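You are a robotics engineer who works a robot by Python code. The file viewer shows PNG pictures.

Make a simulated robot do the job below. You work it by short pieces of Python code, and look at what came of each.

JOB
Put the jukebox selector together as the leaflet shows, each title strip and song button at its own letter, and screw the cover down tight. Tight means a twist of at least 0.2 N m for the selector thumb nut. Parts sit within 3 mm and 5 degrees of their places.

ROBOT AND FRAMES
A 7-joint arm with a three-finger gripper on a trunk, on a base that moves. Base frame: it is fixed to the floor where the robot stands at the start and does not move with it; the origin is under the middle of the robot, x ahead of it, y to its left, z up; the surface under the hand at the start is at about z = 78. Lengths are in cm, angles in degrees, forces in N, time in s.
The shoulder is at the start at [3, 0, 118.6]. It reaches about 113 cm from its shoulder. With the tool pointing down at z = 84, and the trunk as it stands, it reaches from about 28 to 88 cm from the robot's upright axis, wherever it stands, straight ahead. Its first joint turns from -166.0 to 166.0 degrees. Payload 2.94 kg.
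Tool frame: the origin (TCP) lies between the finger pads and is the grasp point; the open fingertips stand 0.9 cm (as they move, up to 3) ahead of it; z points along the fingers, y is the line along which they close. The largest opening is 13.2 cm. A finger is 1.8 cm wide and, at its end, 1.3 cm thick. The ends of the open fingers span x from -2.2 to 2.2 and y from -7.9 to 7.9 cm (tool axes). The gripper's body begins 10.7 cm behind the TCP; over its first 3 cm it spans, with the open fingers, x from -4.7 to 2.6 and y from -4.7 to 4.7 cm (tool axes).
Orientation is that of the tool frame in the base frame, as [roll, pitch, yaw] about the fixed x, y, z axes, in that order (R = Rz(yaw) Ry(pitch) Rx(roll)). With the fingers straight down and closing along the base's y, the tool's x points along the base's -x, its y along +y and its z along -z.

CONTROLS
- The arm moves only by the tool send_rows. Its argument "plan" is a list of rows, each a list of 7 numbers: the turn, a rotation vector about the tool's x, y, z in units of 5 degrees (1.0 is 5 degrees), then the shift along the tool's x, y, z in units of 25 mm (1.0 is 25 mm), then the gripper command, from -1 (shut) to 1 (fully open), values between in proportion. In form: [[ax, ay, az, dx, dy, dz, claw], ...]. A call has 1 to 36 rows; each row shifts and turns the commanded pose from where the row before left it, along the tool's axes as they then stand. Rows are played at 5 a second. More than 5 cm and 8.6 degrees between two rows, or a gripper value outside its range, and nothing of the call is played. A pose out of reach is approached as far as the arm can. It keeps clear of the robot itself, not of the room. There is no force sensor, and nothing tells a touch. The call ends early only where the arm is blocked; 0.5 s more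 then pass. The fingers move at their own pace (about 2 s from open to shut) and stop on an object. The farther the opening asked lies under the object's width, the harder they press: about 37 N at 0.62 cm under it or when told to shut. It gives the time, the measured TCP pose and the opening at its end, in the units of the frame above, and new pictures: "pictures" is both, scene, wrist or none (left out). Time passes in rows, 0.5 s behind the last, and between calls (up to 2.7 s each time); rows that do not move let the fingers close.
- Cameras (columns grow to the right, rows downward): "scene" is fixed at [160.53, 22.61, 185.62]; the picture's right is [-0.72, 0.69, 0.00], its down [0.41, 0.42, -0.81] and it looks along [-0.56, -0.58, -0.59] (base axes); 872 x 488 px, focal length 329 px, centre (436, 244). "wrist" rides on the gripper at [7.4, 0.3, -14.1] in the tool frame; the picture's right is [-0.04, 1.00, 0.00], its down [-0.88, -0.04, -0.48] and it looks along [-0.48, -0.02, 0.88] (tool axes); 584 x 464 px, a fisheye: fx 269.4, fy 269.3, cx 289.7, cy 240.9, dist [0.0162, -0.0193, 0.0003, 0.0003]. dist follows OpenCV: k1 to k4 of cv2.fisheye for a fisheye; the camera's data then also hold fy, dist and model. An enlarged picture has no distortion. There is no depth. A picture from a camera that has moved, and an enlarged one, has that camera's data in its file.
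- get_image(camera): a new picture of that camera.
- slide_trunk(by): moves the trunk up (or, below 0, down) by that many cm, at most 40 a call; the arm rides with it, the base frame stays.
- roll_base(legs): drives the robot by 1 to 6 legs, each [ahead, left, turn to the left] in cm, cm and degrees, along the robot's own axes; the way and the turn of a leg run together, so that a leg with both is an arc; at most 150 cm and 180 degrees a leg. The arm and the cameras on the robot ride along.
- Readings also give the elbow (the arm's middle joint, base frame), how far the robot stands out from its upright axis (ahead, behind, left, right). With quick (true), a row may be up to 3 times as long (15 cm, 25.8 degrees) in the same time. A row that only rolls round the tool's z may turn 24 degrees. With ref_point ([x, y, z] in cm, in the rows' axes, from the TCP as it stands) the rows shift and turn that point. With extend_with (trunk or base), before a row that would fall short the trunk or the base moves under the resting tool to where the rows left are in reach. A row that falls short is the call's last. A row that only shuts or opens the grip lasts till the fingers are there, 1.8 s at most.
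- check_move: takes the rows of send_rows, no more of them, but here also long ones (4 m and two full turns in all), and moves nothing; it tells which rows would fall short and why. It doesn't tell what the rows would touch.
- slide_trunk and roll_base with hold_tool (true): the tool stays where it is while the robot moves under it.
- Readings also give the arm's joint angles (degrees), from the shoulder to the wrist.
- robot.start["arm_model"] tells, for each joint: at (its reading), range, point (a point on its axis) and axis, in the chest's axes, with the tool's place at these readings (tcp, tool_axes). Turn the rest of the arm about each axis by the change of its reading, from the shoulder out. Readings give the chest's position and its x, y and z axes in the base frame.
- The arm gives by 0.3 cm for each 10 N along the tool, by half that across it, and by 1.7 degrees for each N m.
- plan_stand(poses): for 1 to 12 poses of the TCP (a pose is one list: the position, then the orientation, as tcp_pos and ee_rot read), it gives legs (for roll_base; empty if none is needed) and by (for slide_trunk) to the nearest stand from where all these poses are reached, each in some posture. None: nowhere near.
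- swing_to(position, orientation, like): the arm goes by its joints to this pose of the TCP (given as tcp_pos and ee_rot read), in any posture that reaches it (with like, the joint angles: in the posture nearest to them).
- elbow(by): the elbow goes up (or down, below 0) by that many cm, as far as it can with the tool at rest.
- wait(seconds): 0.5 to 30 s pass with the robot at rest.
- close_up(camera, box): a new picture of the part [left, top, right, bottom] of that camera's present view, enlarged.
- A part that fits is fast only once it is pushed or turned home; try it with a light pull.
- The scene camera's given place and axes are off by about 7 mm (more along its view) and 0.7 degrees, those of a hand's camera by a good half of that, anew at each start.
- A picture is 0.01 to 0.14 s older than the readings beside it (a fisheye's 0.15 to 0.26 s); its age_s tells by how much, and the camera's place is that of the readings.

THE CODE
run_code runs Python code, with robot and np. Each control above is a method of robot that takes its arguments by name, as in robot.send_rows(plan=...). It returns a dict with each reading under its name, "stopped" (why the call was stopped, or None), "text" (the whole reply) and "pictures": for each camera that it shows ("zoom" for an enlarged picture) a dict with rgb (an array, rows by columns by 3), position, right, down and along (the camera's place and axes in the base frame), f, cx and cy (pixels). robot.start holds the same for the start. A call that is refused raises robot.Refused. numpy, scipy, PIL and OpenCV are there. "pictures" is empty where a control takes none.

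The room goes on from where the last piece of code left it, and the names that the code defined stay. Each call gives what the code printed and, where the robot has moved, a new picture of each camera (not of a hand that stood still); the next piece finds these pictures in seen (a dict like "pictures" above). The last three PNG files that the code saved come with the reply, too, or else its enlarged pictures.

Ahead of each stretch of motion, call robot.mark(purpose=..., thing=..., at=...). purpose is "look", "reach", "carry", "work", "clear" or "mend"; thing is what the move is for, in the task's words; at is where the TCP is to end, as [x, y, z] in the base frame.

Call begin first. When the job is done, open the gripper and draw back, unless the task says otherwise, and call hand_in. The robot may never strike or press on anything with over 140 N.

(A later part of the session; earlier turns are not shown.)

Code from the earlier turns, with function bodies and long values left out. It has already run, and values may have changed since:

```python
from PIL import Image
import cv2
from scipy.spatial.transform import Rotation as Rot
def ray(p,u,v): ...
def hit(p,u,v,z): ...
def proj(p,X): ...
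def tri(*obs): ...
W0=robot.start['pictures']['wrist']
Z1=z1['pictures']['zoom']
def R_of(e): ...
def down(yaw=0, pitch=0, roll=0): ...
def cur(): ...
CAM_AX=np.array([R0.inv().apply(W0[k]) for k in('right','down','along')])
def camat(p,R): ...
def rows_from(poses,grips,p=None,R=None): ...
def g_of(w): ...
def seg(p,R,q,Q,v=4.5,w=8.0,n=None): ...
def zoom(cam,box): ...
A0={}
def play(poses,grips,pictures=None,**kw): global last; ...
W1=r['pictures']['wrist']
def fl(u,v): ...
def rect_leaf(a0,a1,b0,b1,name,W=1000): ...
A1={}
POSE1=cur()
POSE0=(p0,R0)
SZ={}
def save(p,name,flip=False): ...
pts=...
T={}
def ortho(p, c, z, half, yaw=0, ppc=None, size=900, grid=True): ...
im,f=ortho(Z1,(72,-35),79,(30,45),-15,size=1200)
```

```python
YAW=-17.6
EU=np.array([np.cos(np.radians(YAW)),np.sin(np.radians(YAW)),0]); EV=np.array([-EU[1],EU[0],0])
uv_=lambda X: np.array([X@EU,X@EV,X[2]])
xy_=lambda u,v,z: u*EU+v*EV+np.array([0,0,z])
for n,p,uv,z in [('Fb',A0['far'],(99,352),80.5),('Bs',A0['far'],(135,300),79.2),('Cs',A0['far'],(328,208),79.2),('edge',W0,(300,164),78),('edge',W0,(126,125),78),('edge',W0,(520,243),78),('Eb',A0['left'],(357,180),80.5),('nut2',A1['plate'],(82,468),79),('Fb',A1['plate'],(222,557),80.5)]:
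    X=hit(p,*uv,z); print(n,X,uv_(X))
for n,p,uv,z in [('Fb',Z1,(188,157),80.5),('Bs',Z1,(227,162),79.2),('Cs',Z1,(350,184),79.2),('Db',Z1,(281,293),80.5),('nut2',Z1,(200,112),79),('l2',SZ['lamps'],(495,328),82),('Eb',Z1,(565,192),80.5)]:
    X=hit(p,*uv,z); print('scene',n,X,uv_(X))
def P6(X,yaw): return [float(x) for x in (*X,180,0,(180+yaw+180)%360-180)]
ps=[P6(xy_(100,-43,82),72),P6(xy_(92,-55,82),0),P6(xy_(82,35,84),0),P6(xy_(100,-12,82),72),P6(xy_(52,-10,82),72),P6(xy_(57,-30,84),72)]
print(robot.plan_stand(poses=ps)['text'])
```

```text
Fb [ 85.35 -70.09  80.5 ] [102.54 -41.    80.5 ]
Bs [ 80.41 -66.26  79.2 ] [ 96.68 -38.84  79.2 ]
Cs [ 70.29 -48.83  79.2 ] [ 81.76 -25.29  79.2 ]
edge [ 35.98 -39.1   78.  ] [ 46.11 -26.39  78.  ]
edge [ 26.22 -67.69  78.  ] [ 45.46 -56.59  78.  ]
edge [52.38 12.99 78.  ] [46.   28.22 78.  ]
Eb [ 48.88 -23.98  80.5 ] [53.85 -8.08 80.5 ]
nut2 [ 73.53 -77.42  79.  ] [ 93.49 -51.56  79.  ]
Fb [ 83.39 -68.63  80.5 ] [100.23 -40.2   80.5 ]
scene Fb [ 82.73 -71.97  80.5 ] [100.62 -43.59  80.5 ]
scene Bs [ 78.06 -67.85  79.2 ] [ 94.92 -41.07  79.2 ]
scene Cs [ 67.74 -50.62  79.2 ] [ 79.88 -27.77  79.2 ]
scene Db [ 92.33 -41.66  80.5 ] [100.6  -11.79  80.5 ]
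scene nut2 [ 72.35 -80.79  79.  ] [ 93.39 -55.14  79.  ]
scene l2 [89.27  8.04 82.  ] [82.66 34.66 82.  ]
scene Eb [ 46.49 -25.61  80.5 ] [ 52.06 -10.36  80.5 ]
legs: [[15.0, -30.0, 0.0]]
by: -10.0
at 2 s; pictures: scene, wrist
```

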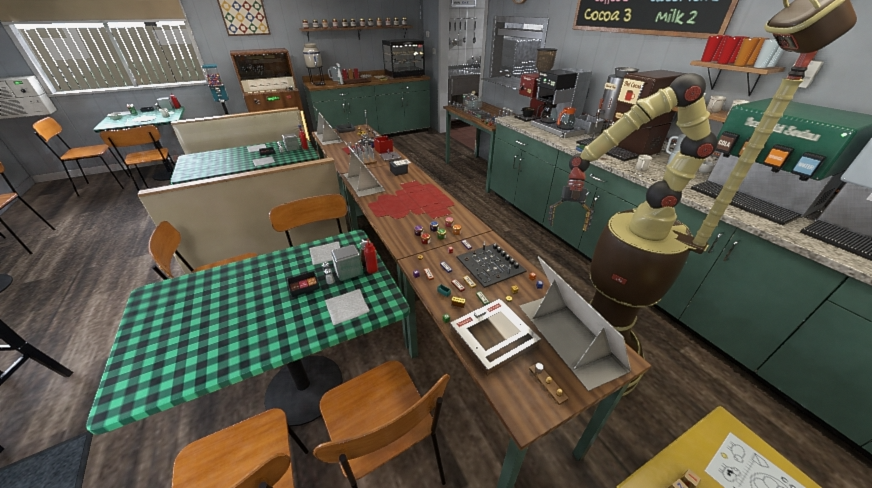

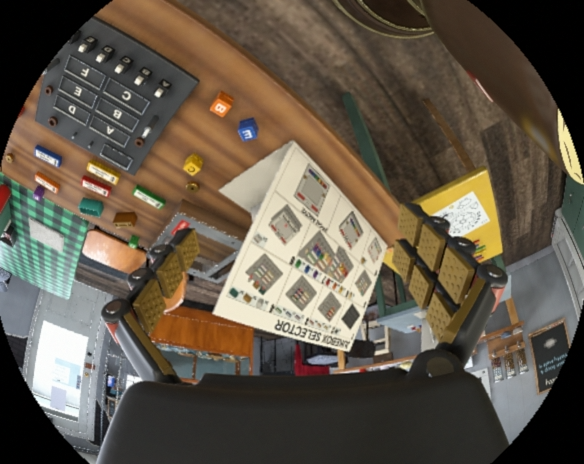

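```python
robot.mark(purpose='reach',thing='title strip C',at=[70.3,-48.8,81])
last=robot.roll_base(legs=[[11.3,-23.0,0]])
print(last['text'])
W2=robot.get_image(camera='wrist')['pictures']['wrist']; POSE2=cur()
p,R=POSE2
print(R.inv().apply(W2['position']-p).round(3).tolist())
```

```text
clock: 4.7
tcp_pos: [48.18, -46.64, 106.72]
ee_rot: [180.0, 28.9, -148.1]
finger_gap: 13.2
joint angles: [53.7, -11.0, 32.8, 118.9, 42.7, 45.4, -117.8]
elbow: [19.38, -29.88, 160.11]
trunk travel left (down, up): [-25.0, 29.0]
robot x, y, heading: [11.35, -23.02, -0.2]
stands out: [41.6, 29.0, 27.0, 35.5]
chest position: [11.9, -23.51, 118.51]
chest axes: [[1.0, 0.0017, -0.0023], [-0.0017, 1.0, 0.0014], [0.0023, -0.0014, 1.0]]
[7.65, 0.428, -14.229]
at 5 s; pictures: scene, wrist
```

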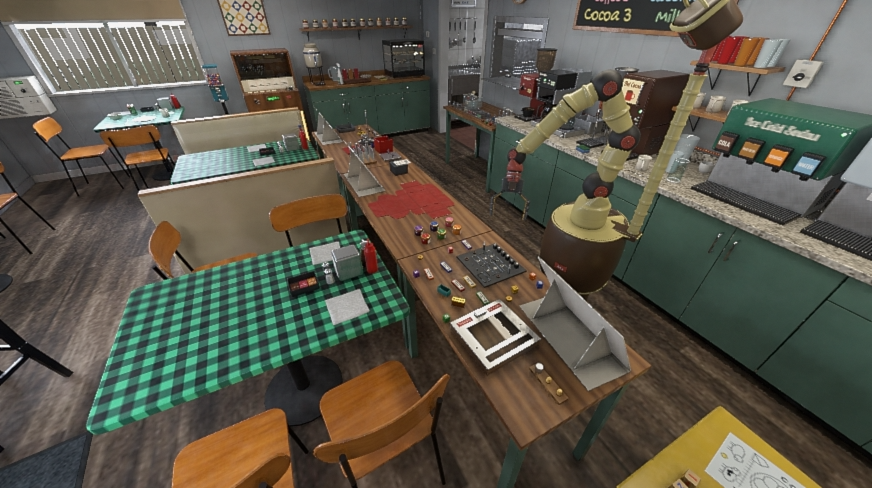

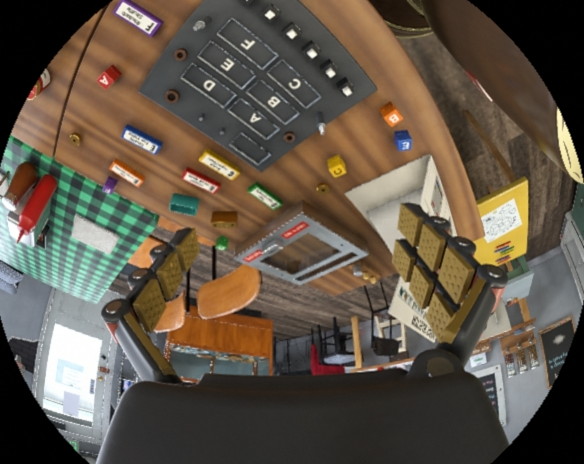

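```python
print(W2['position'])
def tiles(W,boxes): return [zoom('wrist',b) for b in boxes]
A2={}
A2['plate']=zoom('wrist',[190,0,370,180])
A2['plate2']=zoom('wrist',[130,10,290,170])
A2['far']=zoom('wrist',[150,135,290,275])
A2['right']=zoom('wrist',[50,0,200,200])
A2['cover']=zoom('wrist',[230,170,400,320])
A2['left']=zoom('wrist',[300,90,420,210])
def smooth(p,R,way,v=4.6,w=8.2,acc=1.6,vend=1.0,rad=3.0):
    """way: list of (pos,Rot or None). Rounded corners, eased speed. Returns poses, and the path fraction per pose."""
    pts=[np.array(p,float)]+[np.array(q,float) for q,_ in way]
    Rs=[R]
    for _,Q in way: Rs.append(Q if Q is not None else Rs[-1])
    # dense samples in a parameter measured in rows at full speed
    Ps=[];Vs=[];K=[]
    acc_rv=np.zeros(3)
    for i in range(len(way)):
        rv=(Rs[i+1]*Rs[i].inv()).as_rotvec(degrees=True)
        L=max(np.linalg.norm(pts[i+1]-pts[i])/v,np.linalg.norm(rv)/w,1e-3)
        n=max(2,int(L*40))
        for j in range(n):
            s=j/n
            Ps.append(pts[i]+s*(pts[i+1]-pts[i])); Vs.append((Rot.from_rotvec(rv*s,degrees=True)*Rs[i]).as_quat()); K.append(i+s)
    Ps.append(pts[-1]);Vs.append(Rs[-1].as_quat());K.append(len(way))
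    Ps=np.array(Ps);Vs=np.array(Vs);K=np.array(K)
    for i in range(1,len(Vs)):
        if Vs[i]@Vs[i-1]<0: Vs[i]*=-1
    h=int(rad/v*40)
    def sm(A):
        if h<1 or len(A)<3: return A
        B=A.copy()
        for i in range(len(A)):
            k=min(h,i,len(A)-1-i); B[i]=A[i-k:i+k+1].mean(0)
        return B
    Ps=sm(Ps);Vs=sm(Vs);RR=Rot.from_quat(Vs)
    ds=np.maximum(np.linalg.norm(np.diff(Ps,axis=0),axis=1)/v,np.degrees((RR[1:]*RR[:-1].inv()).magnitude())/w)+1e-9
    S=np.r_[0,np.cumsum(ds)];Lt=S[-1]
    a=acc/v
    sp=np.minimum(1,np.minimum(np.sqrt((0.3)**2+2*a*S),np.sqrt((vend/v)**2+2*a*0.7*(Lt-S))))
    Tt=np.r_[0,np.cumsum(ds/(0.5*(sp[1:]+sp[:-1])))]
    n=int(np.ceil(Tt[-1]))
    out=[];ks=[]
    for t in np.linspace(0,Tt[-1],n+1)[1:]:
        x=np.interp(t,Tt,np.arange(len(Tt))); i=min(int(x),len(Tt)-2); f=x-i
        out.append((Ps[i]*(1-f)+Ps[i+1]*f,Rot.from_quat(Vs[i]*(1-f)+Vs[i+1]*f))); ks.append(K[i]*(1-f)+K[i+1]*f)
    return out,np.array(ks)
VIEWS=[]
def snap(tag=''):
    W=robot.get_image(camera='wrist')['pictures']['wrist']
    p,R=cur(); print('cam in tool',R.inv().apply(W['position']-p).round(2),'cam',W['position'])
    return W
P,_=smooth(*cur(),[((70.3,-48.8,89),down(72.4))])
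print(len(P),robot.check_move(plan=rows_from(P,[0]*len(P)))['text'])
r=play(P,g_of(4.2))
print(r['text'])
W3=snap();POSE3=cur()
```

```text
[ 36.43 -53.45 115.48]
9 every row is in reach
t 7.0 tcp [ 69.96 -48.69  89.42] err [-0.34  0.11  0.42] rot [-179.9    0.1 -107.7] rerr [ 0.06 -0.13 -0.1 ] gap 4.14 stopped None
clock: 7.0
tcp_pos: [69.96, -48.69, 89.42]
ee_rot: [-179.9, 0.1, -107.7]
finger_gap: 4.14
joint angles: [25.0, 28.6, 29.2, 84.5, 0.1, 37.4, -97.2]
elbow: [43.26, -36.55, 146.66]
joints allow a turn about the tool's z of: [270.0, -70.0]
trunk travel left (down, up): [-25.0, 29.0]
robot x, y, heading: [11.34, -22.99, -0.2]
stands out: [64.8, 29.0, 27.0, 35.0]
chest position: [12.18, -23.5, 118.5]
chest axes: [[1.0, 0.0018, -0.0049], [-0.0018, 1.0, 0.0013], [0.0049, -0.0013, 1.0]]
cam in tool [  7.66   0.47 -13.99] cam [ 67.15 -55.86 103.4 ]
at 7 s; pictures: scene, wrist, 035_zoom.png, 036_zoom.png, 037_zoom.png
```

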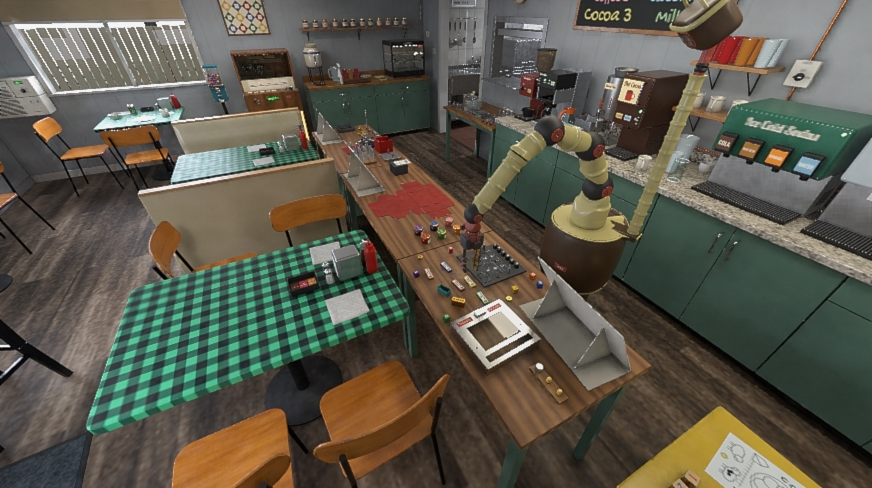

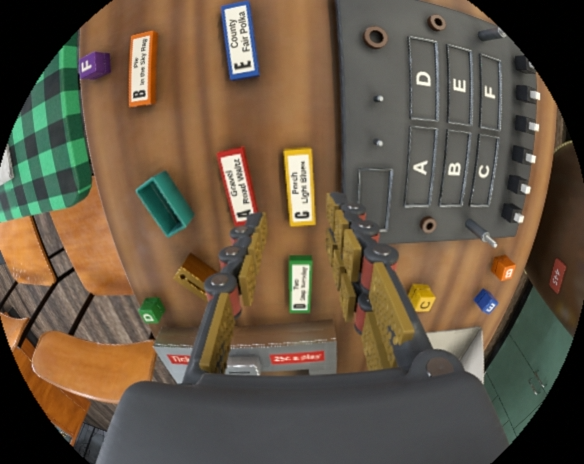

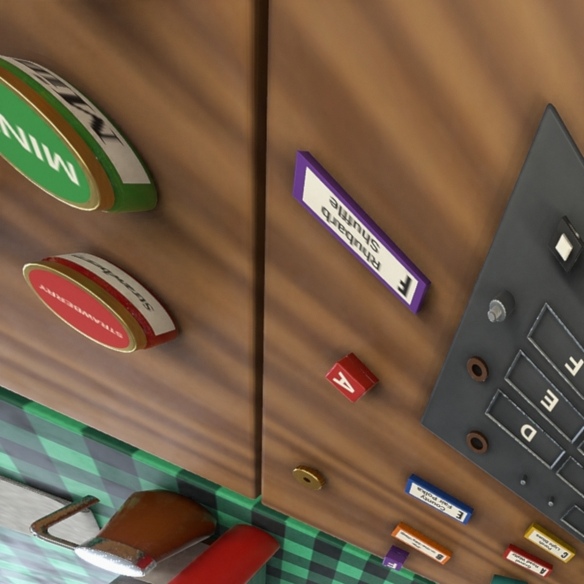

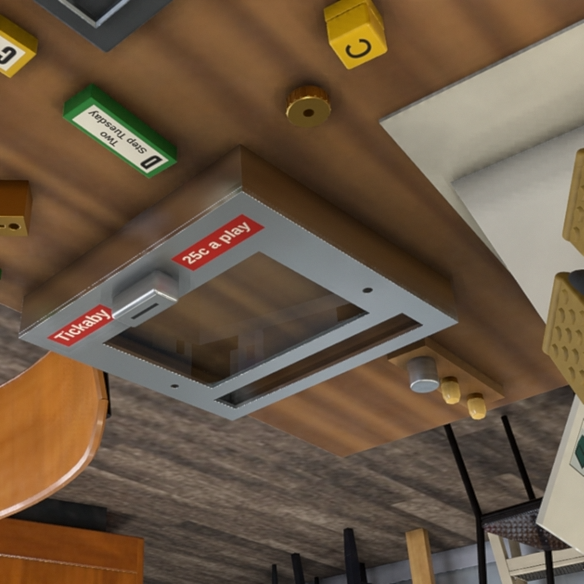

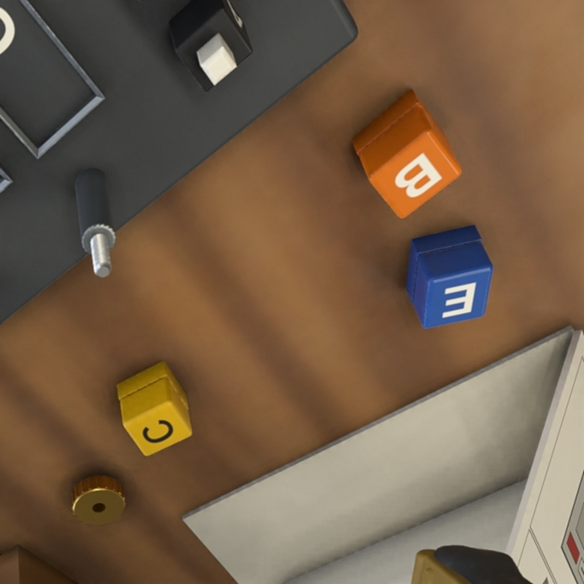

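```python
A3={}
A3['plate']=zoom('wrist',[330,0,560,260])
A3['p1']=zoom('wrist',[345,5,465,135])
A3['p2']=zoom('wrist',[400,20,545,140])
A3['p3']=zoom('wrist',[400,115,545,260])
A3['p4']=zoom('wrist',[345,120,465,245])
A3['tips']=zoom('wrist',[215,130,375,290])
A3['far']=zoom('wrist',[60,0,270,130])
A3['box']=zoom('wrist',[120,150,270,330])
SZ['tips']=zoom('scene',[440,225,510,290])
save(A3['plate'],'a.png');save(A3['tips'],'b.png');save(SZ['tips'],'c.png')
```

```text
at 7 s; pictures: a.png, b.png, c.png
```

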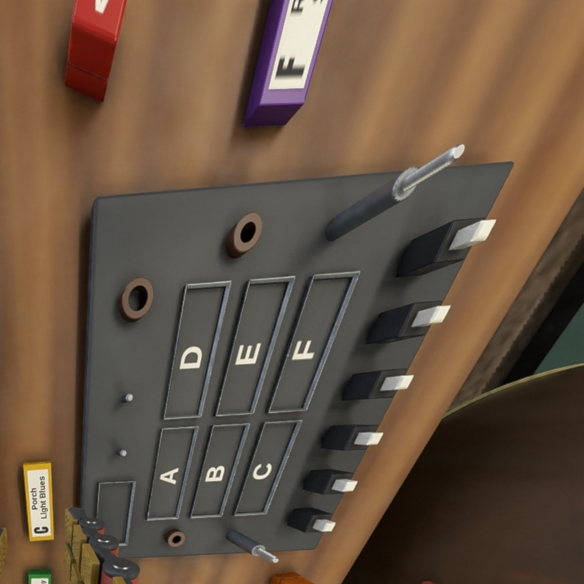

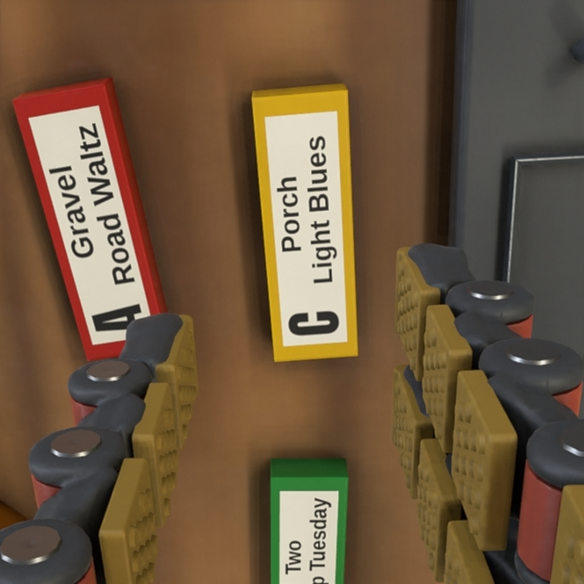

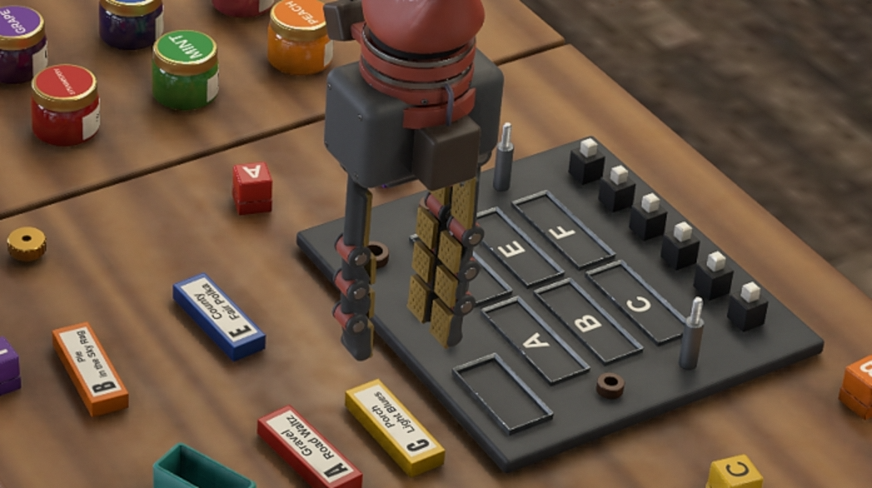

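```python
from scipy import ndimage as ndi
from scipy.optimize import least_squares
let0={'A':(328,397),'B':(343,342),'C':(358,280),'D':(181,368),'E':(191,308),'F':(201,245)}
let3={'A':(171,475),'B':(215,473),'C':(262,471),'D':(190,356),'E':(248,353),'F':(304,349)}
let1={'A':(381,477),'B':(390,453),'C':(400,425),'D':(282,420),'E':(284,385),'F':(286,345)}
LT={}
for k in let0:
    LT[k],res=tri((A0['plate'],*let0[k]),(A3['plate'],*let3[k])); print(k,LT[k],res)
def blob(p,X,half=1.3,ppc=40,zfix=None):
    X=np.array(X,float)
    for it in range(3):
        im,f=ortho(p,X[:2],X[2],half,YAW,ppc)
        g=im.astype(float).min(2); lo=np.percentile(g,30); hi=np.percentile(g,99)
        m=g>(lo+hi)/2
        lab,n=ndi.label(m)
        best=None
        for i in range(1,n+1):
            mm=lab==i; a=mm.sum(); c=np.array(ndi.center_of_mass(mm))
            sc=a*np.exp(-np.sum((c-g.shape[0]/2)**2)/(2*(0.8*ppc)**2))
            if best is None or sc>best[0]: best=(sc,c,a)
        X=f(best[1][1],best[1][0])
    return proj(p,X),best[2]/ppc**2
OBS=[]
for vi,(p,init) in enumerate([(A0['plate'],let0),(A1['plate'],let1),(A2['plate'],None),(A3['plate'],let3)]):
    for k in LT:
        X=hit(p,*init[k],LT[k][2]) if init else LT[k]
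        uv,a=blob(p,X); OBS.append((vi,p,k,uv)); print(vi,k,uv,round(a,2),hit(p,*uv,78.9))
save(A2['plate'],'a.png');save(A2['plate2'],'b.png')
```

```text
A [ 57.19 -47.03  80.18] [0.22 0.22]
B [ 53.48 -45.83  80.02] [0.2 0.2]
C [ 49.54 -44.62  79.94] [0.14 0.14]
D [ 54.95 -55.26  80.02] [0.1 0.1]
E [ 50.96 -54.    79.96] [0.09 0.09]
F [ 47.11 -52.83  79.85] [0.1 0.1]
0 A [327.34 396.95] 1.01 [ 58.29 -47.1   78.9 ]
0 B [342.54 341.1 ] 1.34 [ 54.26 -45.83  78.9 ]
0 C [359.4  280.27] 0.91 [ 50.22 -44.53  78.9 ]
0 D [181.73 367.08] 1.18 [ 55.7  -55.53  78.9 ]
0 E [191.92 308.06] 1.11 [ 51.63 -54.22  78.9 ]
0 F [202.  246.4] 0.83 [ 47.71 -52.99  78.9 ]
1 A [380.78 476.98] 1.06 [ 57.84 -46.67  78.9 ]
1 B [389.68 453.  ] 1.47 [ 53.84 -45.42  78.9 ]
1 C [400.12 425.16] 1.0 [ 49.8  -44.14  78.9 ]
1 D [281.65 419.27] 1.26 [ 55.25 -55.06  78.9 ]
1 E [284.34 385.7 ] 1.21 [ 51.2  -53.78  78.9 ]
1 F [286.93 347.37] 0.92 [ 47.29 -52.57  78.9 ]
2 A [250.12 447.55] 0.98 [ 57.91 -46.53  78.9 ]
2 B [289.73 407.74] 1.37 [ 53.94 -45.28  78.9 ]
2 C [335.73 361.66] 0.92 [ 49.9 -44.   78.9]
2 D [141.33 351.37] 1.19 [ 55.33 -54.97  78.9 ]
2 E [180.15 296.42] 1.1 [ 51.32 -53.7   78.9 ]
2 F [223.67 233.69] 0.88 [ 47.41 -52.49  78.9 ]
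3 A [168.95 476.06] 0.92 [ 56.75 -46.74  78.9 ]
3 B [214.75 473.93] 1.26 [ 52.78 -45.48  78.9 ]
3 C [261.42 471.99] 0.92 [ 48.77 -44.18  78.9 ]
3 D [190.91 358.46] 1.12 [ 54.27 -55.15  78.9 ]
3 E [247.15 355.42] 1.05 [ 50.25 -53.87  78.9 ]
3 F [302.29 351.9 ] 0.84 [ 46.35 -52.66  78.9 ]
at 7 s; pictures: a.png, b.png
```

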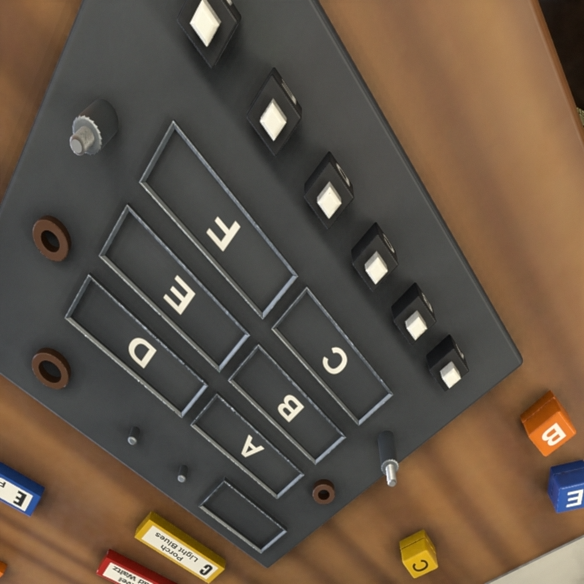

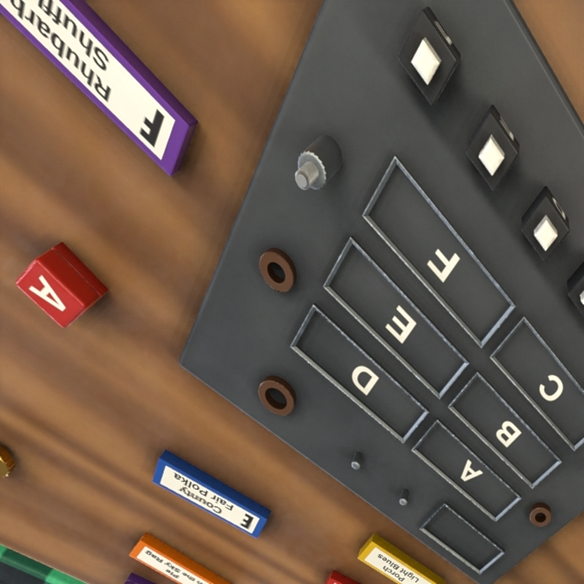

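```python
for k,(a,b) in pts.items():
    if k[0] in 'cp' and k not in('can','pinR','pinL'): continue
    OBS.append((0,A0['plate'],k,np.array(a,float))); OBS.append((1,A1['plate'],k,np.array(b,float)))
for k,uv in dict(sF=(205,22),sE=(272,120),sD=(328,200),sC=(375,267),sB=(415,326),sA=(449,376),can=(49,369),lampR=(49,238),lampL=(323,493),pinR=(132,440),pinL=(182,477),studL=(391,483),studR=(77,145)).items(): OBS.append((2,A2['plate'],k,np.array(uv,float)))
for k,uv in dict(can=(137,298),lampR=(246,233),lampL=(177,538),pinR=(129,398),pinL=(123,453),studR=(458,151),studL=(275,560),sF=(485,230),sE=(439,314),sD=(405,382),sC=(375,438),sB=(350,484),sA=(329,525)).items(): OBS.append((3,A3['plate'],k,np.array(uv,float)))
for k,uv in dict(lampR=(180,350),studR=(104,288)).items(): OBS.append((1,A1['plate'],k,np.array(uv,float)))
def adj(p,dr,dt,wr=None,wt=None):
    M=np.array([p['right'],p['down'],p['along']]).T
    U,_,Vt=np.linalg.svd(M); M=U@Vt
    q=dict(p); q['position']=p['position']+M@dt
    M2=M@Rot.from_rotvec(dr,degrees=True).as_matrix()
    if wr is not None:
        M2=Rot.from_rotvec(wr,degrees=True).as_matrix()@M2; q['position']=q['position']+wt
    q['right'],q['down'],q['along']=M2.T
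    return q
def bundle(OBS,sp=0.08,sr=0.08,show=True):
    names=sorted({o[2] for o in OBS}); views=sorted({o[0] for o in OBS})
    X0={}
    for n in names:
        ob=[(o[1],*o[3]) for o in OBS if o[2]==n]; X0[n]=tri(*ob)[0] if len(ob)>1 else hit(*ob[0],79)
    x0=np.r_[np.zeros(6+6*len(views)),np.concatenate([X0[n] for n in names])]
    def un(x):
        return x[:3],x[3:6],{v:x[6+6*i:12+6*i] for i,v in enumerate(views)},{n:x[6+6*len(views)+3*i:][:3] for i,n in enumerate(names)}
    def fun(x):
        dr,dt,V,X=un(x); r=[]; cache={}
        for vi,p,n,uv in OBS:
            if id(p) not in cache: cache[id(p)]=adj(p,dr,dt,V[vi][:3],V[vi][3:])
            r.append((proj(cache[id(p)],X[n])-uv)/(0.5 if len(n)==1 else 1.2))
        r.append(dr/0.4); r.append(dt/0.4)
        for v in views: r.append(V[v][:3]/sr); r.append(V[v][3:]/sp)
        for grp in (list('ABCDEF'),['s'+c for c in 'ABCDEF'],['studL','studR'],['pinL','pinR'],['lampL','lampR']):
            z=np.array([X[n][2] for n in grp if n in X]); r.append((z-z.mean())/0.02)
        return np.concatenate(r)
    s=least_squares(fun,x0,loss='soft_l1',f_scale=2)
    dr,dt,V,X=un(s.x)
    cov=np.linalg.inv(s.jac.T@s.jac); sd=np.sqrt(np.diag(cov))
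    if show:
        print('rms',np.sqrt(np.mean(s.fun**2)),'dr',dr,'dt',dt,'sd',sd[:6])
        for v in views: print(v,V[v])
        for i,n in enumerate(names): print(n,X[n],uv_(X[n]),sd[6+6*len(views)+3*i:][:3])
    return dr,dt,V,X
DR,DT,VV,XX=bundle(OBS)
```

```text
rms 0.5258196682984834 dr [ 0.64 -0.07 -0.24] dt [-0.5   0.01 -0.45] sd [0.14 0.17 0.17 0.18 0.18 0.2 ]
0 [ 0.03  0.06  0.03 -0.    0.01 -0.03]
1 [ 0.01  0.   -0.    0.06 -0.05 -0.05]
2 [ 0.01  0.01 -0.01 -0.14  0.05  0.12]
3 [ 0.01 -0.06 -0.    0.05 -0.01 -0.01]
A [ 57.23 -47.46  79.34] [ 68.91 -27.94  79.34] [0.15 0.15 0.25]
B [ 53.29 -46.23  79.34] [ 64.78 -27.95  79.34] [0.15 0.15 0.25]
C [ 49.3  -44.96  79.34] [ 60.59 -27.95  79.34] [0.15 0.15 0.25]
D [ 54.74 -55.83  79.34] [ 69.06 -36.67  79.34] [0.17 0.17 0.25]
E [ 50.74 -54.57  79.34] [ 64.87 -36.67  79.34] [0.17 0.17 0.25]
F [ 46.87 -53.38  79.35] [ 60.81 -36.71  79.35] [0.16 0.17 0.25]
can [ 58.26 -60.58  79.91] [ 73.85 -40.13  79.91] [0.19 0.19 0.26]
lampL [ 57.49 -41.22  79.97] [ 67.27 -21.9   79.97] [0.16 0.14 0.26]
lampR [ 51.37 -61.29  79.96] [ 67.5  -42.89  79.96] [0.19 0.19 0.26]
pinL [ 61.16 -51.16  80.59] [ 73.77 -30.27  80.59] [0.17 0.16 0.26]
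pinR [ 60.02 -54.98  80.59] [ 73.83 -34.26  80.59] [0.18 0.17 0.26]
sA [ 45.58 -39.22  82.13] [ 55.31 -23.61  82.13] [0.14 0.15 0.25]
sB [ 44.54 -42.64  82.13] [ 55.35 -27.18  82.13] [0.15 0.15 0.25]
sC [ 43.46 -46.06  82.13] [ 55.35 -30.76  82.13] [0.15 0.16 0.25]
sD [ 42.42 -49.48  82.13] [ 55.39 -34.34  82.13] [0.16 0.17 0.25]
sE [ 41.39 -52.92  82.13] [ 55.46 -37.93  82.13] [0.17 0.17 0.25]
sF [ 40.34 -56.32  82.14] [ 55.48 -41.49  82.14] [0.17 0.18 0.25]
studL [ 51.86 -39.29  84.65] [ 61.31 -21.77  84.65] [0.14 0.14 0.24]
studR [ 45.61 -59.72  84.66] [ 61.53 -43.13  84.66] [0.18 0.18 0.24]
at 7 s; pictures: none, as the robot has not moved
```

```python
YAW=-17.03
EU=np.array([np.cos(np.radians(YAW)),np.sin(np.radians(YAW)),0]); EV=np.array([-EU[1],EU[0],0])
def cal(p): return adj(p,DR,DT)
CAM_T=np.array([7.67,0.32,-14.12])
def toolpose(W):
    # tool pose implied by the (uncorrected) camera data
    M=np.array([W['right'],W['down'],W['along']]).T
    R=Rot.from_matrix(M@np.linalg.inv(CAM_AX.T))
    return W['position']-R.apply(CAM_T),R
ax=[np.array([R.inv().apply(W[k]) for k in('right','down','along')]) for W,(p,R) in ((W0,POSE0),(W1,POSE1),(W2,POSE2),(W3,POSE3))]
print(np.array(ax).round(4).tolist())
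CAM_AX=np.mean(ax,0)
def intool(p):
    t,R=toolpose(p); q=cal(p)
    q['position']=R.inv().apply(q['position']-t)
    for k in('right','down','along'): q[k]=R.inv().apply(q[k])
    return q
q=intool(A3['tips']);print(q['position'])
def hitax(p,u,v,ax,val):
    d=ray(p,u,v); return p['position']+d*(val-p['position'][ax])/d[ax]
zt=zoom('wrist',[235,185,345,295]); A3['tips2']=zt
Image.fromarray(cv2.resize(zt['rgb'],None,fx=2,fy=2,interpolation=cv2.INTER_CUBIC)).save('a.png')
for uv,x in [((192,317),.9),((199,390),-.9),((397,248),2.2),((396,325),.4),((394,367),-.4),((393,430),-2.2)]:
    print(uv,hitax(q,*uv,0,x),hit(q,*uv,2.8))
im,f=ortho(cal(A3['tips']),(69.5,-49),79.5,6,YAW);Image.fromarray(im).save('b.png')
```

```text
[[[-0.0432, 0.9991, -0.0009], [-0.8781, -0.0384, -0.477], [-0.4767, -0.0199, 0.8789]], [[-0.043, 0.9991, 0.0013], [-0.8781, -0.0372, -0.477], [-0.4765, -0.0217, 0.8789]], [[-0.0449, 0.999, 0.0006], [-0.8783, -0.0392, -0.4765], [-0.4759, -0.0219, 0.8792]], [[-0.0443, 0.999, -0.0005], [-0.8798, -0.0392, -0.4737], [-0.4733, -0.0207, 0.8807]]]
[  7.9   -0.17 -14.52]
(192, 317) [ 0.9  -2.17  3.05] [ 1.   -2.14  2.8 ]
(199, 390) [-0.9  -2.18  3.23] [-0.69 -2.13  2.8 ]
(397, 248) [2.2  2.09 3.13] [2.31 2.05 2.8 ]
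(396, 325) [0.4  2.15 3.41] [0.66 2.07 2.8 ]
(394, 367) [-0.4   2.08  3.  ] [-0.3   2.05  2.8 ]
(393, 430) [-2.2   2.15  3.45] [-1.84  2.07  2.8 ]
at 7 s; pictures: a.png, b.png
```

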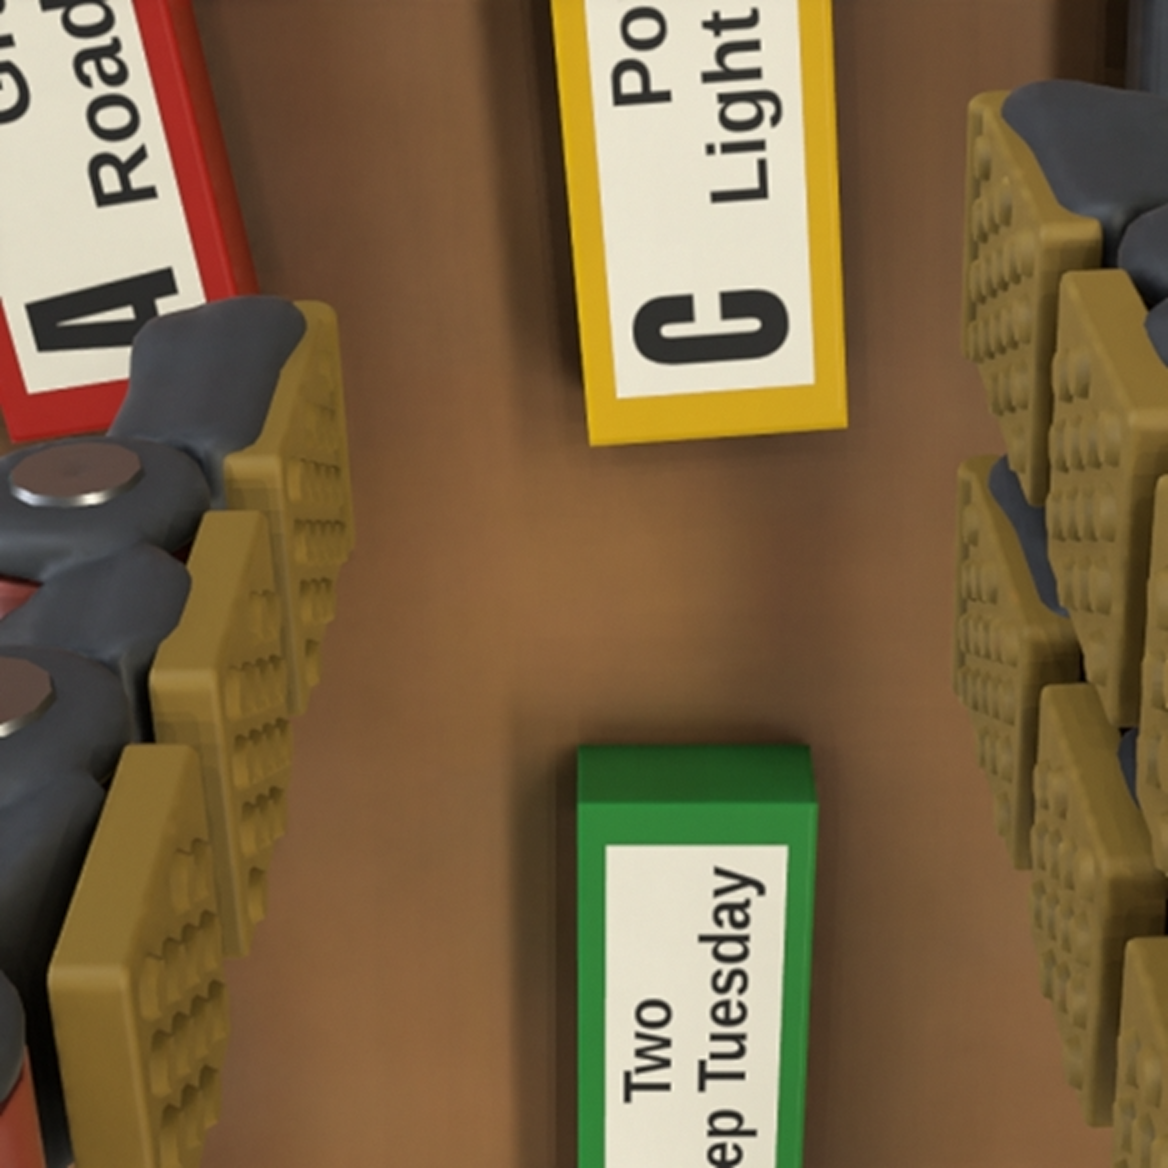

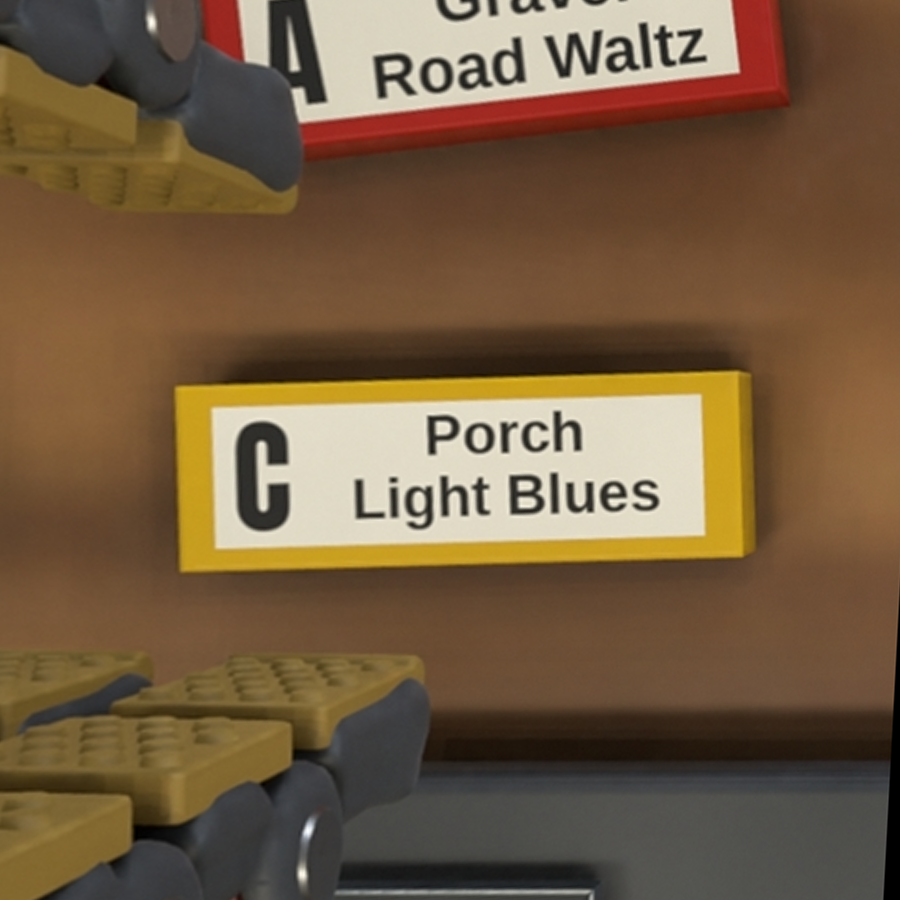

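```python
def rot2(a):
    a=np.radians(a); return np.array([[np.cos(a),-np.sin(a),0],[np.sin(a),np.cos(a),0],[0,0,1]])
def rect_pts(du,dv,z=0,n=14,c=(0,0),trim=0.85,sides='nflr'):
    # points + outward normals in a part's frame (x along u, y along v)
    P=[];N=[]
    for t in np.linspace(-trim,trim,n):
        for s,k in((1,'f'),(-1,'n')):
            if k in sides: P.append((c[0]+s*du/2,c[1]+t*dv/2,z));N.append((s,0,0))
    for t in np.linspace(-trim,trim,n):
        for s,k in((1,'l'),(-1,'r')):
            if k in sides: P.append((c[0]+t*du/2,c[1]+s*dv/2,z));N.append((0,s,0))
    return np.array(P,float),np.array(N,float)
def circ_pts(r,z=0,n=48,c=(0,0),a0=0,a1=360):
    a=np.radians(np.linspace(a0,a1,n,endpoint=False)); N=np.stack([np.cos(a),np.sin(a),0*a],1)
    return N*r+np.array([c[0],c[1],z]),N
def samp(img,uv):
    return cv2.remap(img,uv[...,0].astype(np.float32),uv[...,1].astype(np.float32),cv2.INTER_LINEAR,borderMode=cv2.BORDER_REPLICATE)
def feat_white(rgb): return rgb.astype(np.float32).min(2)
def find_edges(p,img,X,N,rng,pol):
    ts=np.linspace(-rng,rng,41)
    uv=proj(p,X[:,None,:]+ts[None,:,None]*N[:,None,:])
    pr=samp(img,uv)
    if pr.ndim==3: g=np.linalg.norm(np.gradient(ndi.gaussian_filter1d(pr,1,axis=1),axis=1),axis=2)
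    else:
        g=np.gradient(ndi.gaussian_filter1d(pr,1,axis=1),axis=1); g=np.abs(g) if pol==0 else -pol*g
    g=g*np.exp(-0.5*(ts/rng/1.2)**2)
    i=np.clip(g.argmax(1),1,39); k=np.arange(len(X))
    a,b,c=g[k,i-1],g[k,i],g[k,i+1]; d=np.clip(0.5*(a-c)/np.minimum(a-2*b+c,-1e-6),-1,1)
    t=ts[i]+d*(ts[1]-ts[0])
    H,W=img.shape[:2]; u0=uv[:,20]; ok=(u0[:,0]>3)&(u0[:,0]<W-4)&(u0[:,1]>3)&(u0[:,1]<H-4)&(b>0.25*np.percentile(b,75))
    return proj(p,X+t[:,None]*N),ok
def fit(views,model,x0,free,rngs=(0.3,0.15,0.08),feat=feat_white,pol=1,draw=None,verbose=True):
    """model(x)->(X,N) world points and normals"""
    x=np.array(x0,float); imgs=[feat(p['rgb']) for p in views]
    for rng in rngs:
        X,N=model(x); E=[]
        for p,img in zip(views,imgs):
            e,ok=find_edges(p,img,X,N,rng,pol)
            Tn=np.cross(N,[0,0,1.]); bad=np.linalg.norm(Tn,axis=1)<0.1; Tn[bad]=[1,0,0]
            t=proj(p,X+0.01*Tn)-proj(p,X); t/=np.linalg.norm(t,axis=1)[:,None]
            E.append((e,ok,np.stack([t[:,1],-t[:,0]],1)))
        def fun(y):
            xx=x.copy(); xx[free]=y; X,_=model(xx)
            return np.concatenate([np.sum((proj(p,X)-e)*n,1)[ok] for p,(e,ok,n) in zip(views,E)])
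        s=least_squares(fun,x[free],loss='cauchy',f_scale=max(0.6,rng*8)); x[free]=s.x
    if verbose: print('fit',x,'med res',round(float(np.median(np.abs(s.fun))),2),'inl',int((np.abs(s.fun)<1.2).sum()),'/',len(s.fun))
    if draw:
        im=np.ascontiguousarray(views[-1]['rgb']).copy()
        for u in proj(views[-1],model(x)[0]): cv2.circle(im,(int(round(u[0]*16)),int(round(u[1]*16))),16,(255,0,255),-1,cv2.LINE_AA,4)
        Image.fromarray(im).save(draw)
    return x
def place_pts(x,P,N):
    M=rot2(YAW+x[3]); return xy_(x[0],x[1],x[2])+P@M.T,N@M.T
def m_rect(x): return place_pts(x,*rect_pts(x[4],x[5]))
c=uv_(f(458,472)); print(c)
xC=fit([cal(A3['tips'])],m_rect,[*c,1.5,1.88,6.5],[0,1,3,4,5])
for v in (A0['far'],A2['far']):
    fit([cal(v)],m_rect,xC,[0,1,3],rngs=(0.4,0.3,0.15))
xC=fit([cal(A0['far']),cal(A2['far']),cal(A3['tips'])],m_rect,xC,[0,1,2,3,4,5],draw='a.png')
for k in XX: print(k,uv_(XX[k]))
im,fo=ortho(cal(A3['plate']),xy_(65,-32.5,0),79.6,14,YAW,size=1400);Image.fromarray(im).save('b.png')
im,fo=ortho(cal(A0['plate']),xy_(65,-32.5,0),79.6,14,YAW,size=1400);Image.fromarray(im).save('c.png')
```

```text
[ 80.51 -26.6   79.5 ]
fit [ 80.52 -26.6   79.5    1.55   1.89   6.53] med res 0.21 inl 56 / 56
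fit [ 80.46 -26.59  79.5    1.43   1.89   6.53] med res 0.13 inl 56 / 56
fit [ 80.39 -26.68  79.5    1.39   1.89   6.53] med res 0.08 inl 56 / 56
fit [ 80.52 -26.57  79.36   1.51   1.9    6.57] med res 0.2 inl 168 / 168
A [ 68.62 -28.62  79.34]
B [ 64.49 -28.59  79.34]
C [ 60.31 -28.55  79.34]
D [ 68.69 -37.35  79.34]
E [ 64.5  -37.32  79.34]
F [ 60.45 -37.31  79.35]
can [ 73.44 -40.86  79.91]
lampL [ 67.04 -22.57  79.97]
lampR [ 67.07 -43.56  79.96]
pinL [ 73.46 -31.01  80.59]
pinR [ 73.49 -35.    80.59]
sA [ 55.07 -24.15  82.13]
sB [ 55.07 -27.73  82.13]
sC [ 55.04 -31.31  82.13]
sD [ 55.05 -34.88  82.13]
sE [ 55.08 -38.48  82.13]
sF [ 55.06 -42.04  82.14]
studL [ 61.09 -22.38  84.65]
studR [ 61.1  -43.74  84.66]
at 7 s; pictures: a.png, b.png, c.png
```

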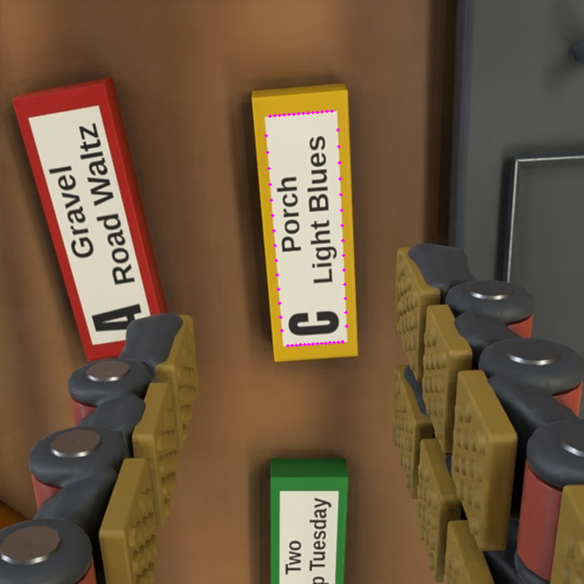

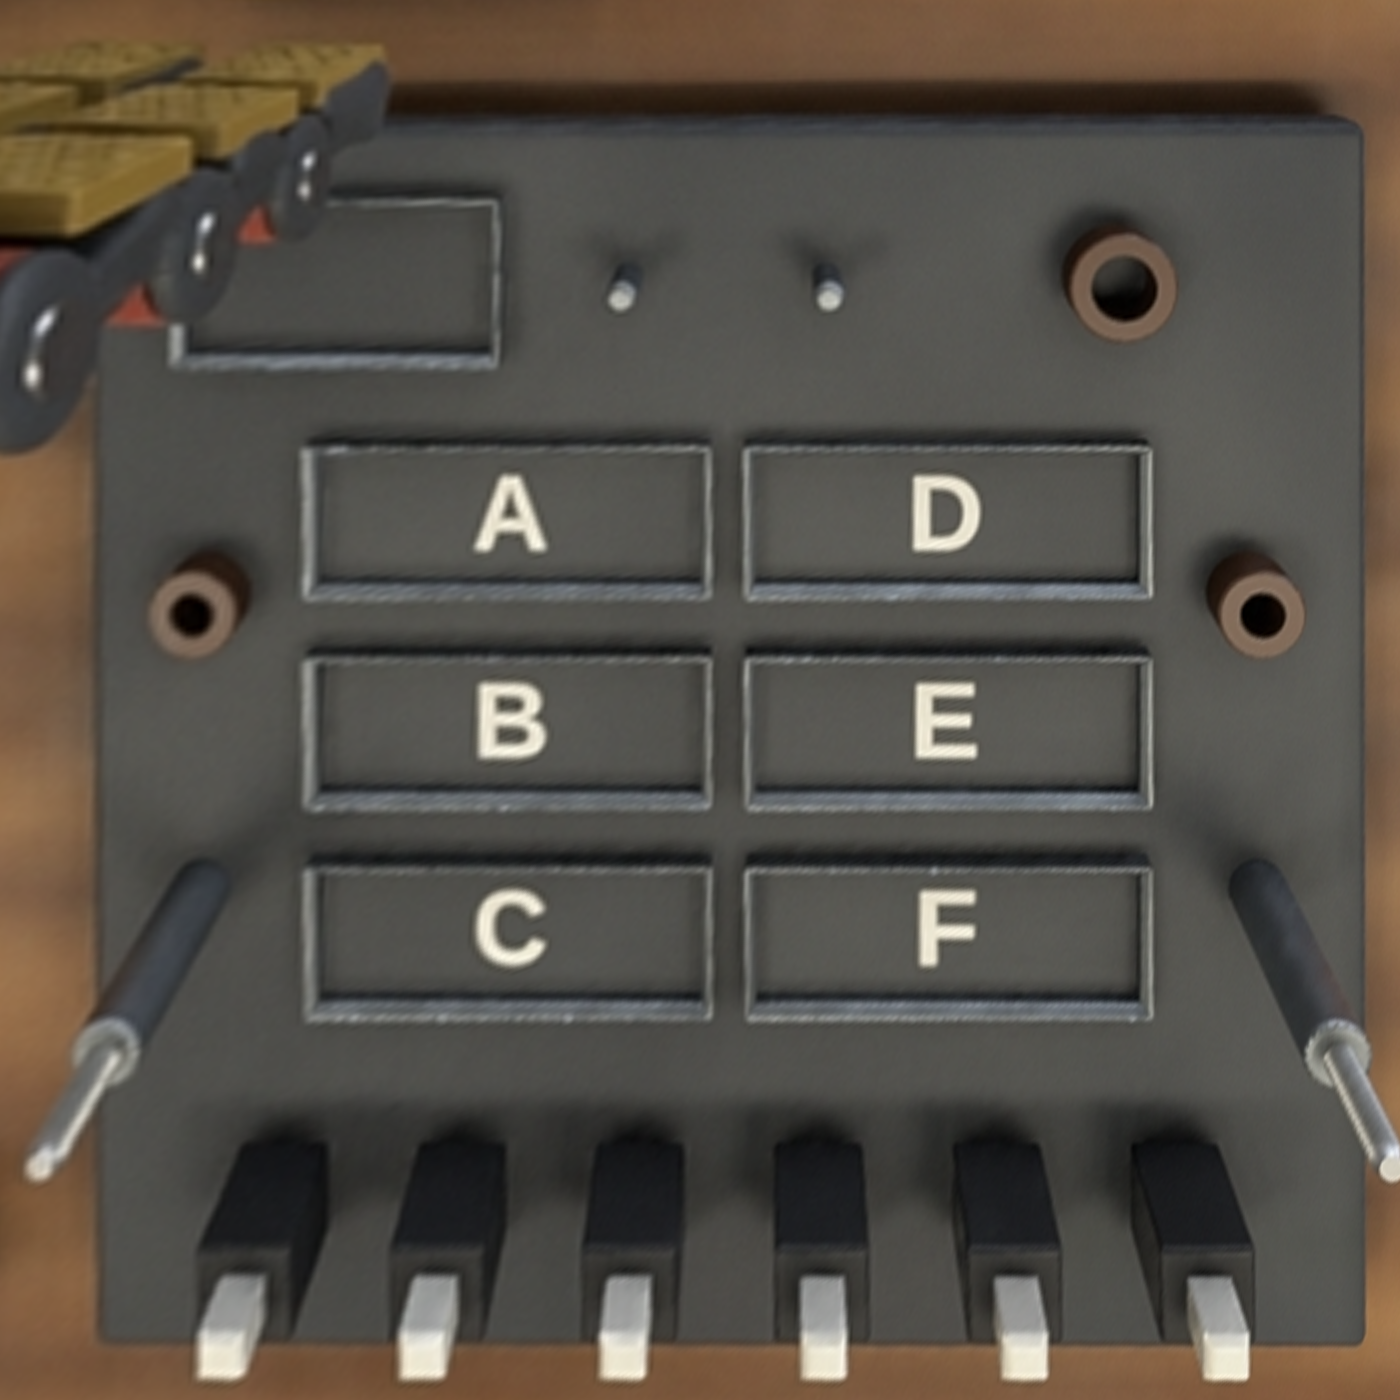

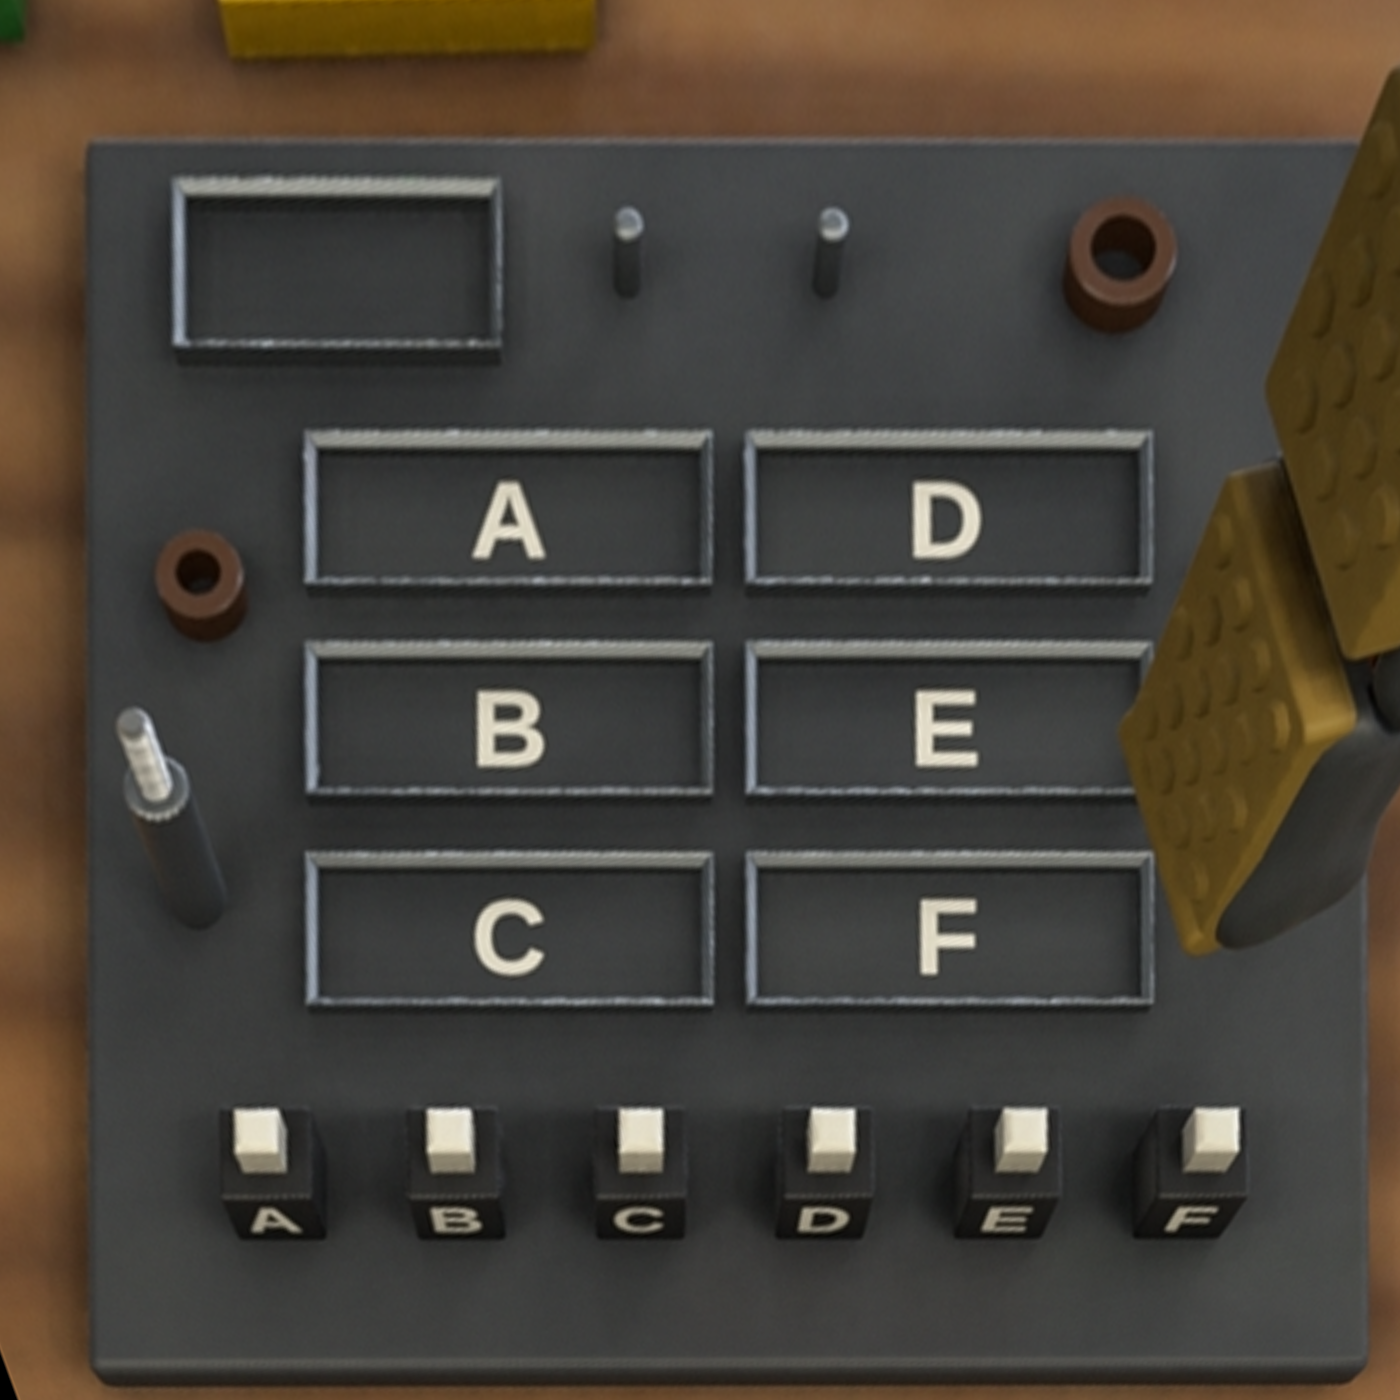

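```python
WC=W3
def cur():
    if WC is not None: return toolpose(WC)
    return np.array(last['tcp_pos'],float),R_of(last['ee_rot'])
GAP=4.2
def play(poses,gaps,**kw):
    global last,WC,GAP,TGT
    if np.isscalar(gaps): gaps=[gaps]*len(poses)
    rows=rows_from(poses,[g_of(g) for g in gaps])
    assert len(rows)<=36,len(rows)
    last=robot.send_rows(plan=rows,pictures='wrist',**kw)
    WC=last['pictures']['wrist']; GAP=gaps[-1]; TGT=poses[-1]
    p,R=cur(); pr=np.array(last['tcp_pos']); Rr=R_of(last['ee_rot'])
    print('t',last['clock'],'uvz',uv_(p),'err cam',uv_(p-poses[-1][0]),'read',uv_(pr-poses[-1][0]),'rerr',(R*poses[-1][1].inv()).as_rotvec(degrees=True),(Rr*poses[-1][1].inv()).as_rotvec(degrees=True),'gap',last['finger_gap'],'stopped',last['stopped'],'j',last['joint angles'])
    return last
def D(a): return down(YAW+a)
ZT=78.2; TIP=3.0
tgt=xy_(80.52,-26.6,ZT+0.52+TIP)
robot.mark(purpose='reach',thing='title strip C',at=tgt.tolist())
P,_=smooth(*cur(),[(tgt+[0,0,3.5],D(91.5)),(tgt,None)],v=3.0,rad=1.5,vend=0.5)
P2=P+[P[-1]]
play(P2,[4.2]*len(P)+[2.0])
z=zoom('wrist',[225,150,365,290]); save(z,'a.png')
save(zoom('scene',[450,250,510,300]),'b.png')
```

```text
t 8.9 uvz [ 80.87 -26.42  81.97] err cam [0.35 0.18 0.25] read [ 0.51 -0.    0.33] rerr [-0.44 -0.44  0.19] [-0.33 -0.43  0.13] gap 2.07 stopped None j [25.4, 34.7, 31.8, 81.7, -0.1, 31.0, -99.8]
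at 9 s; pictures: scene, wrist, a.png, b.png
```

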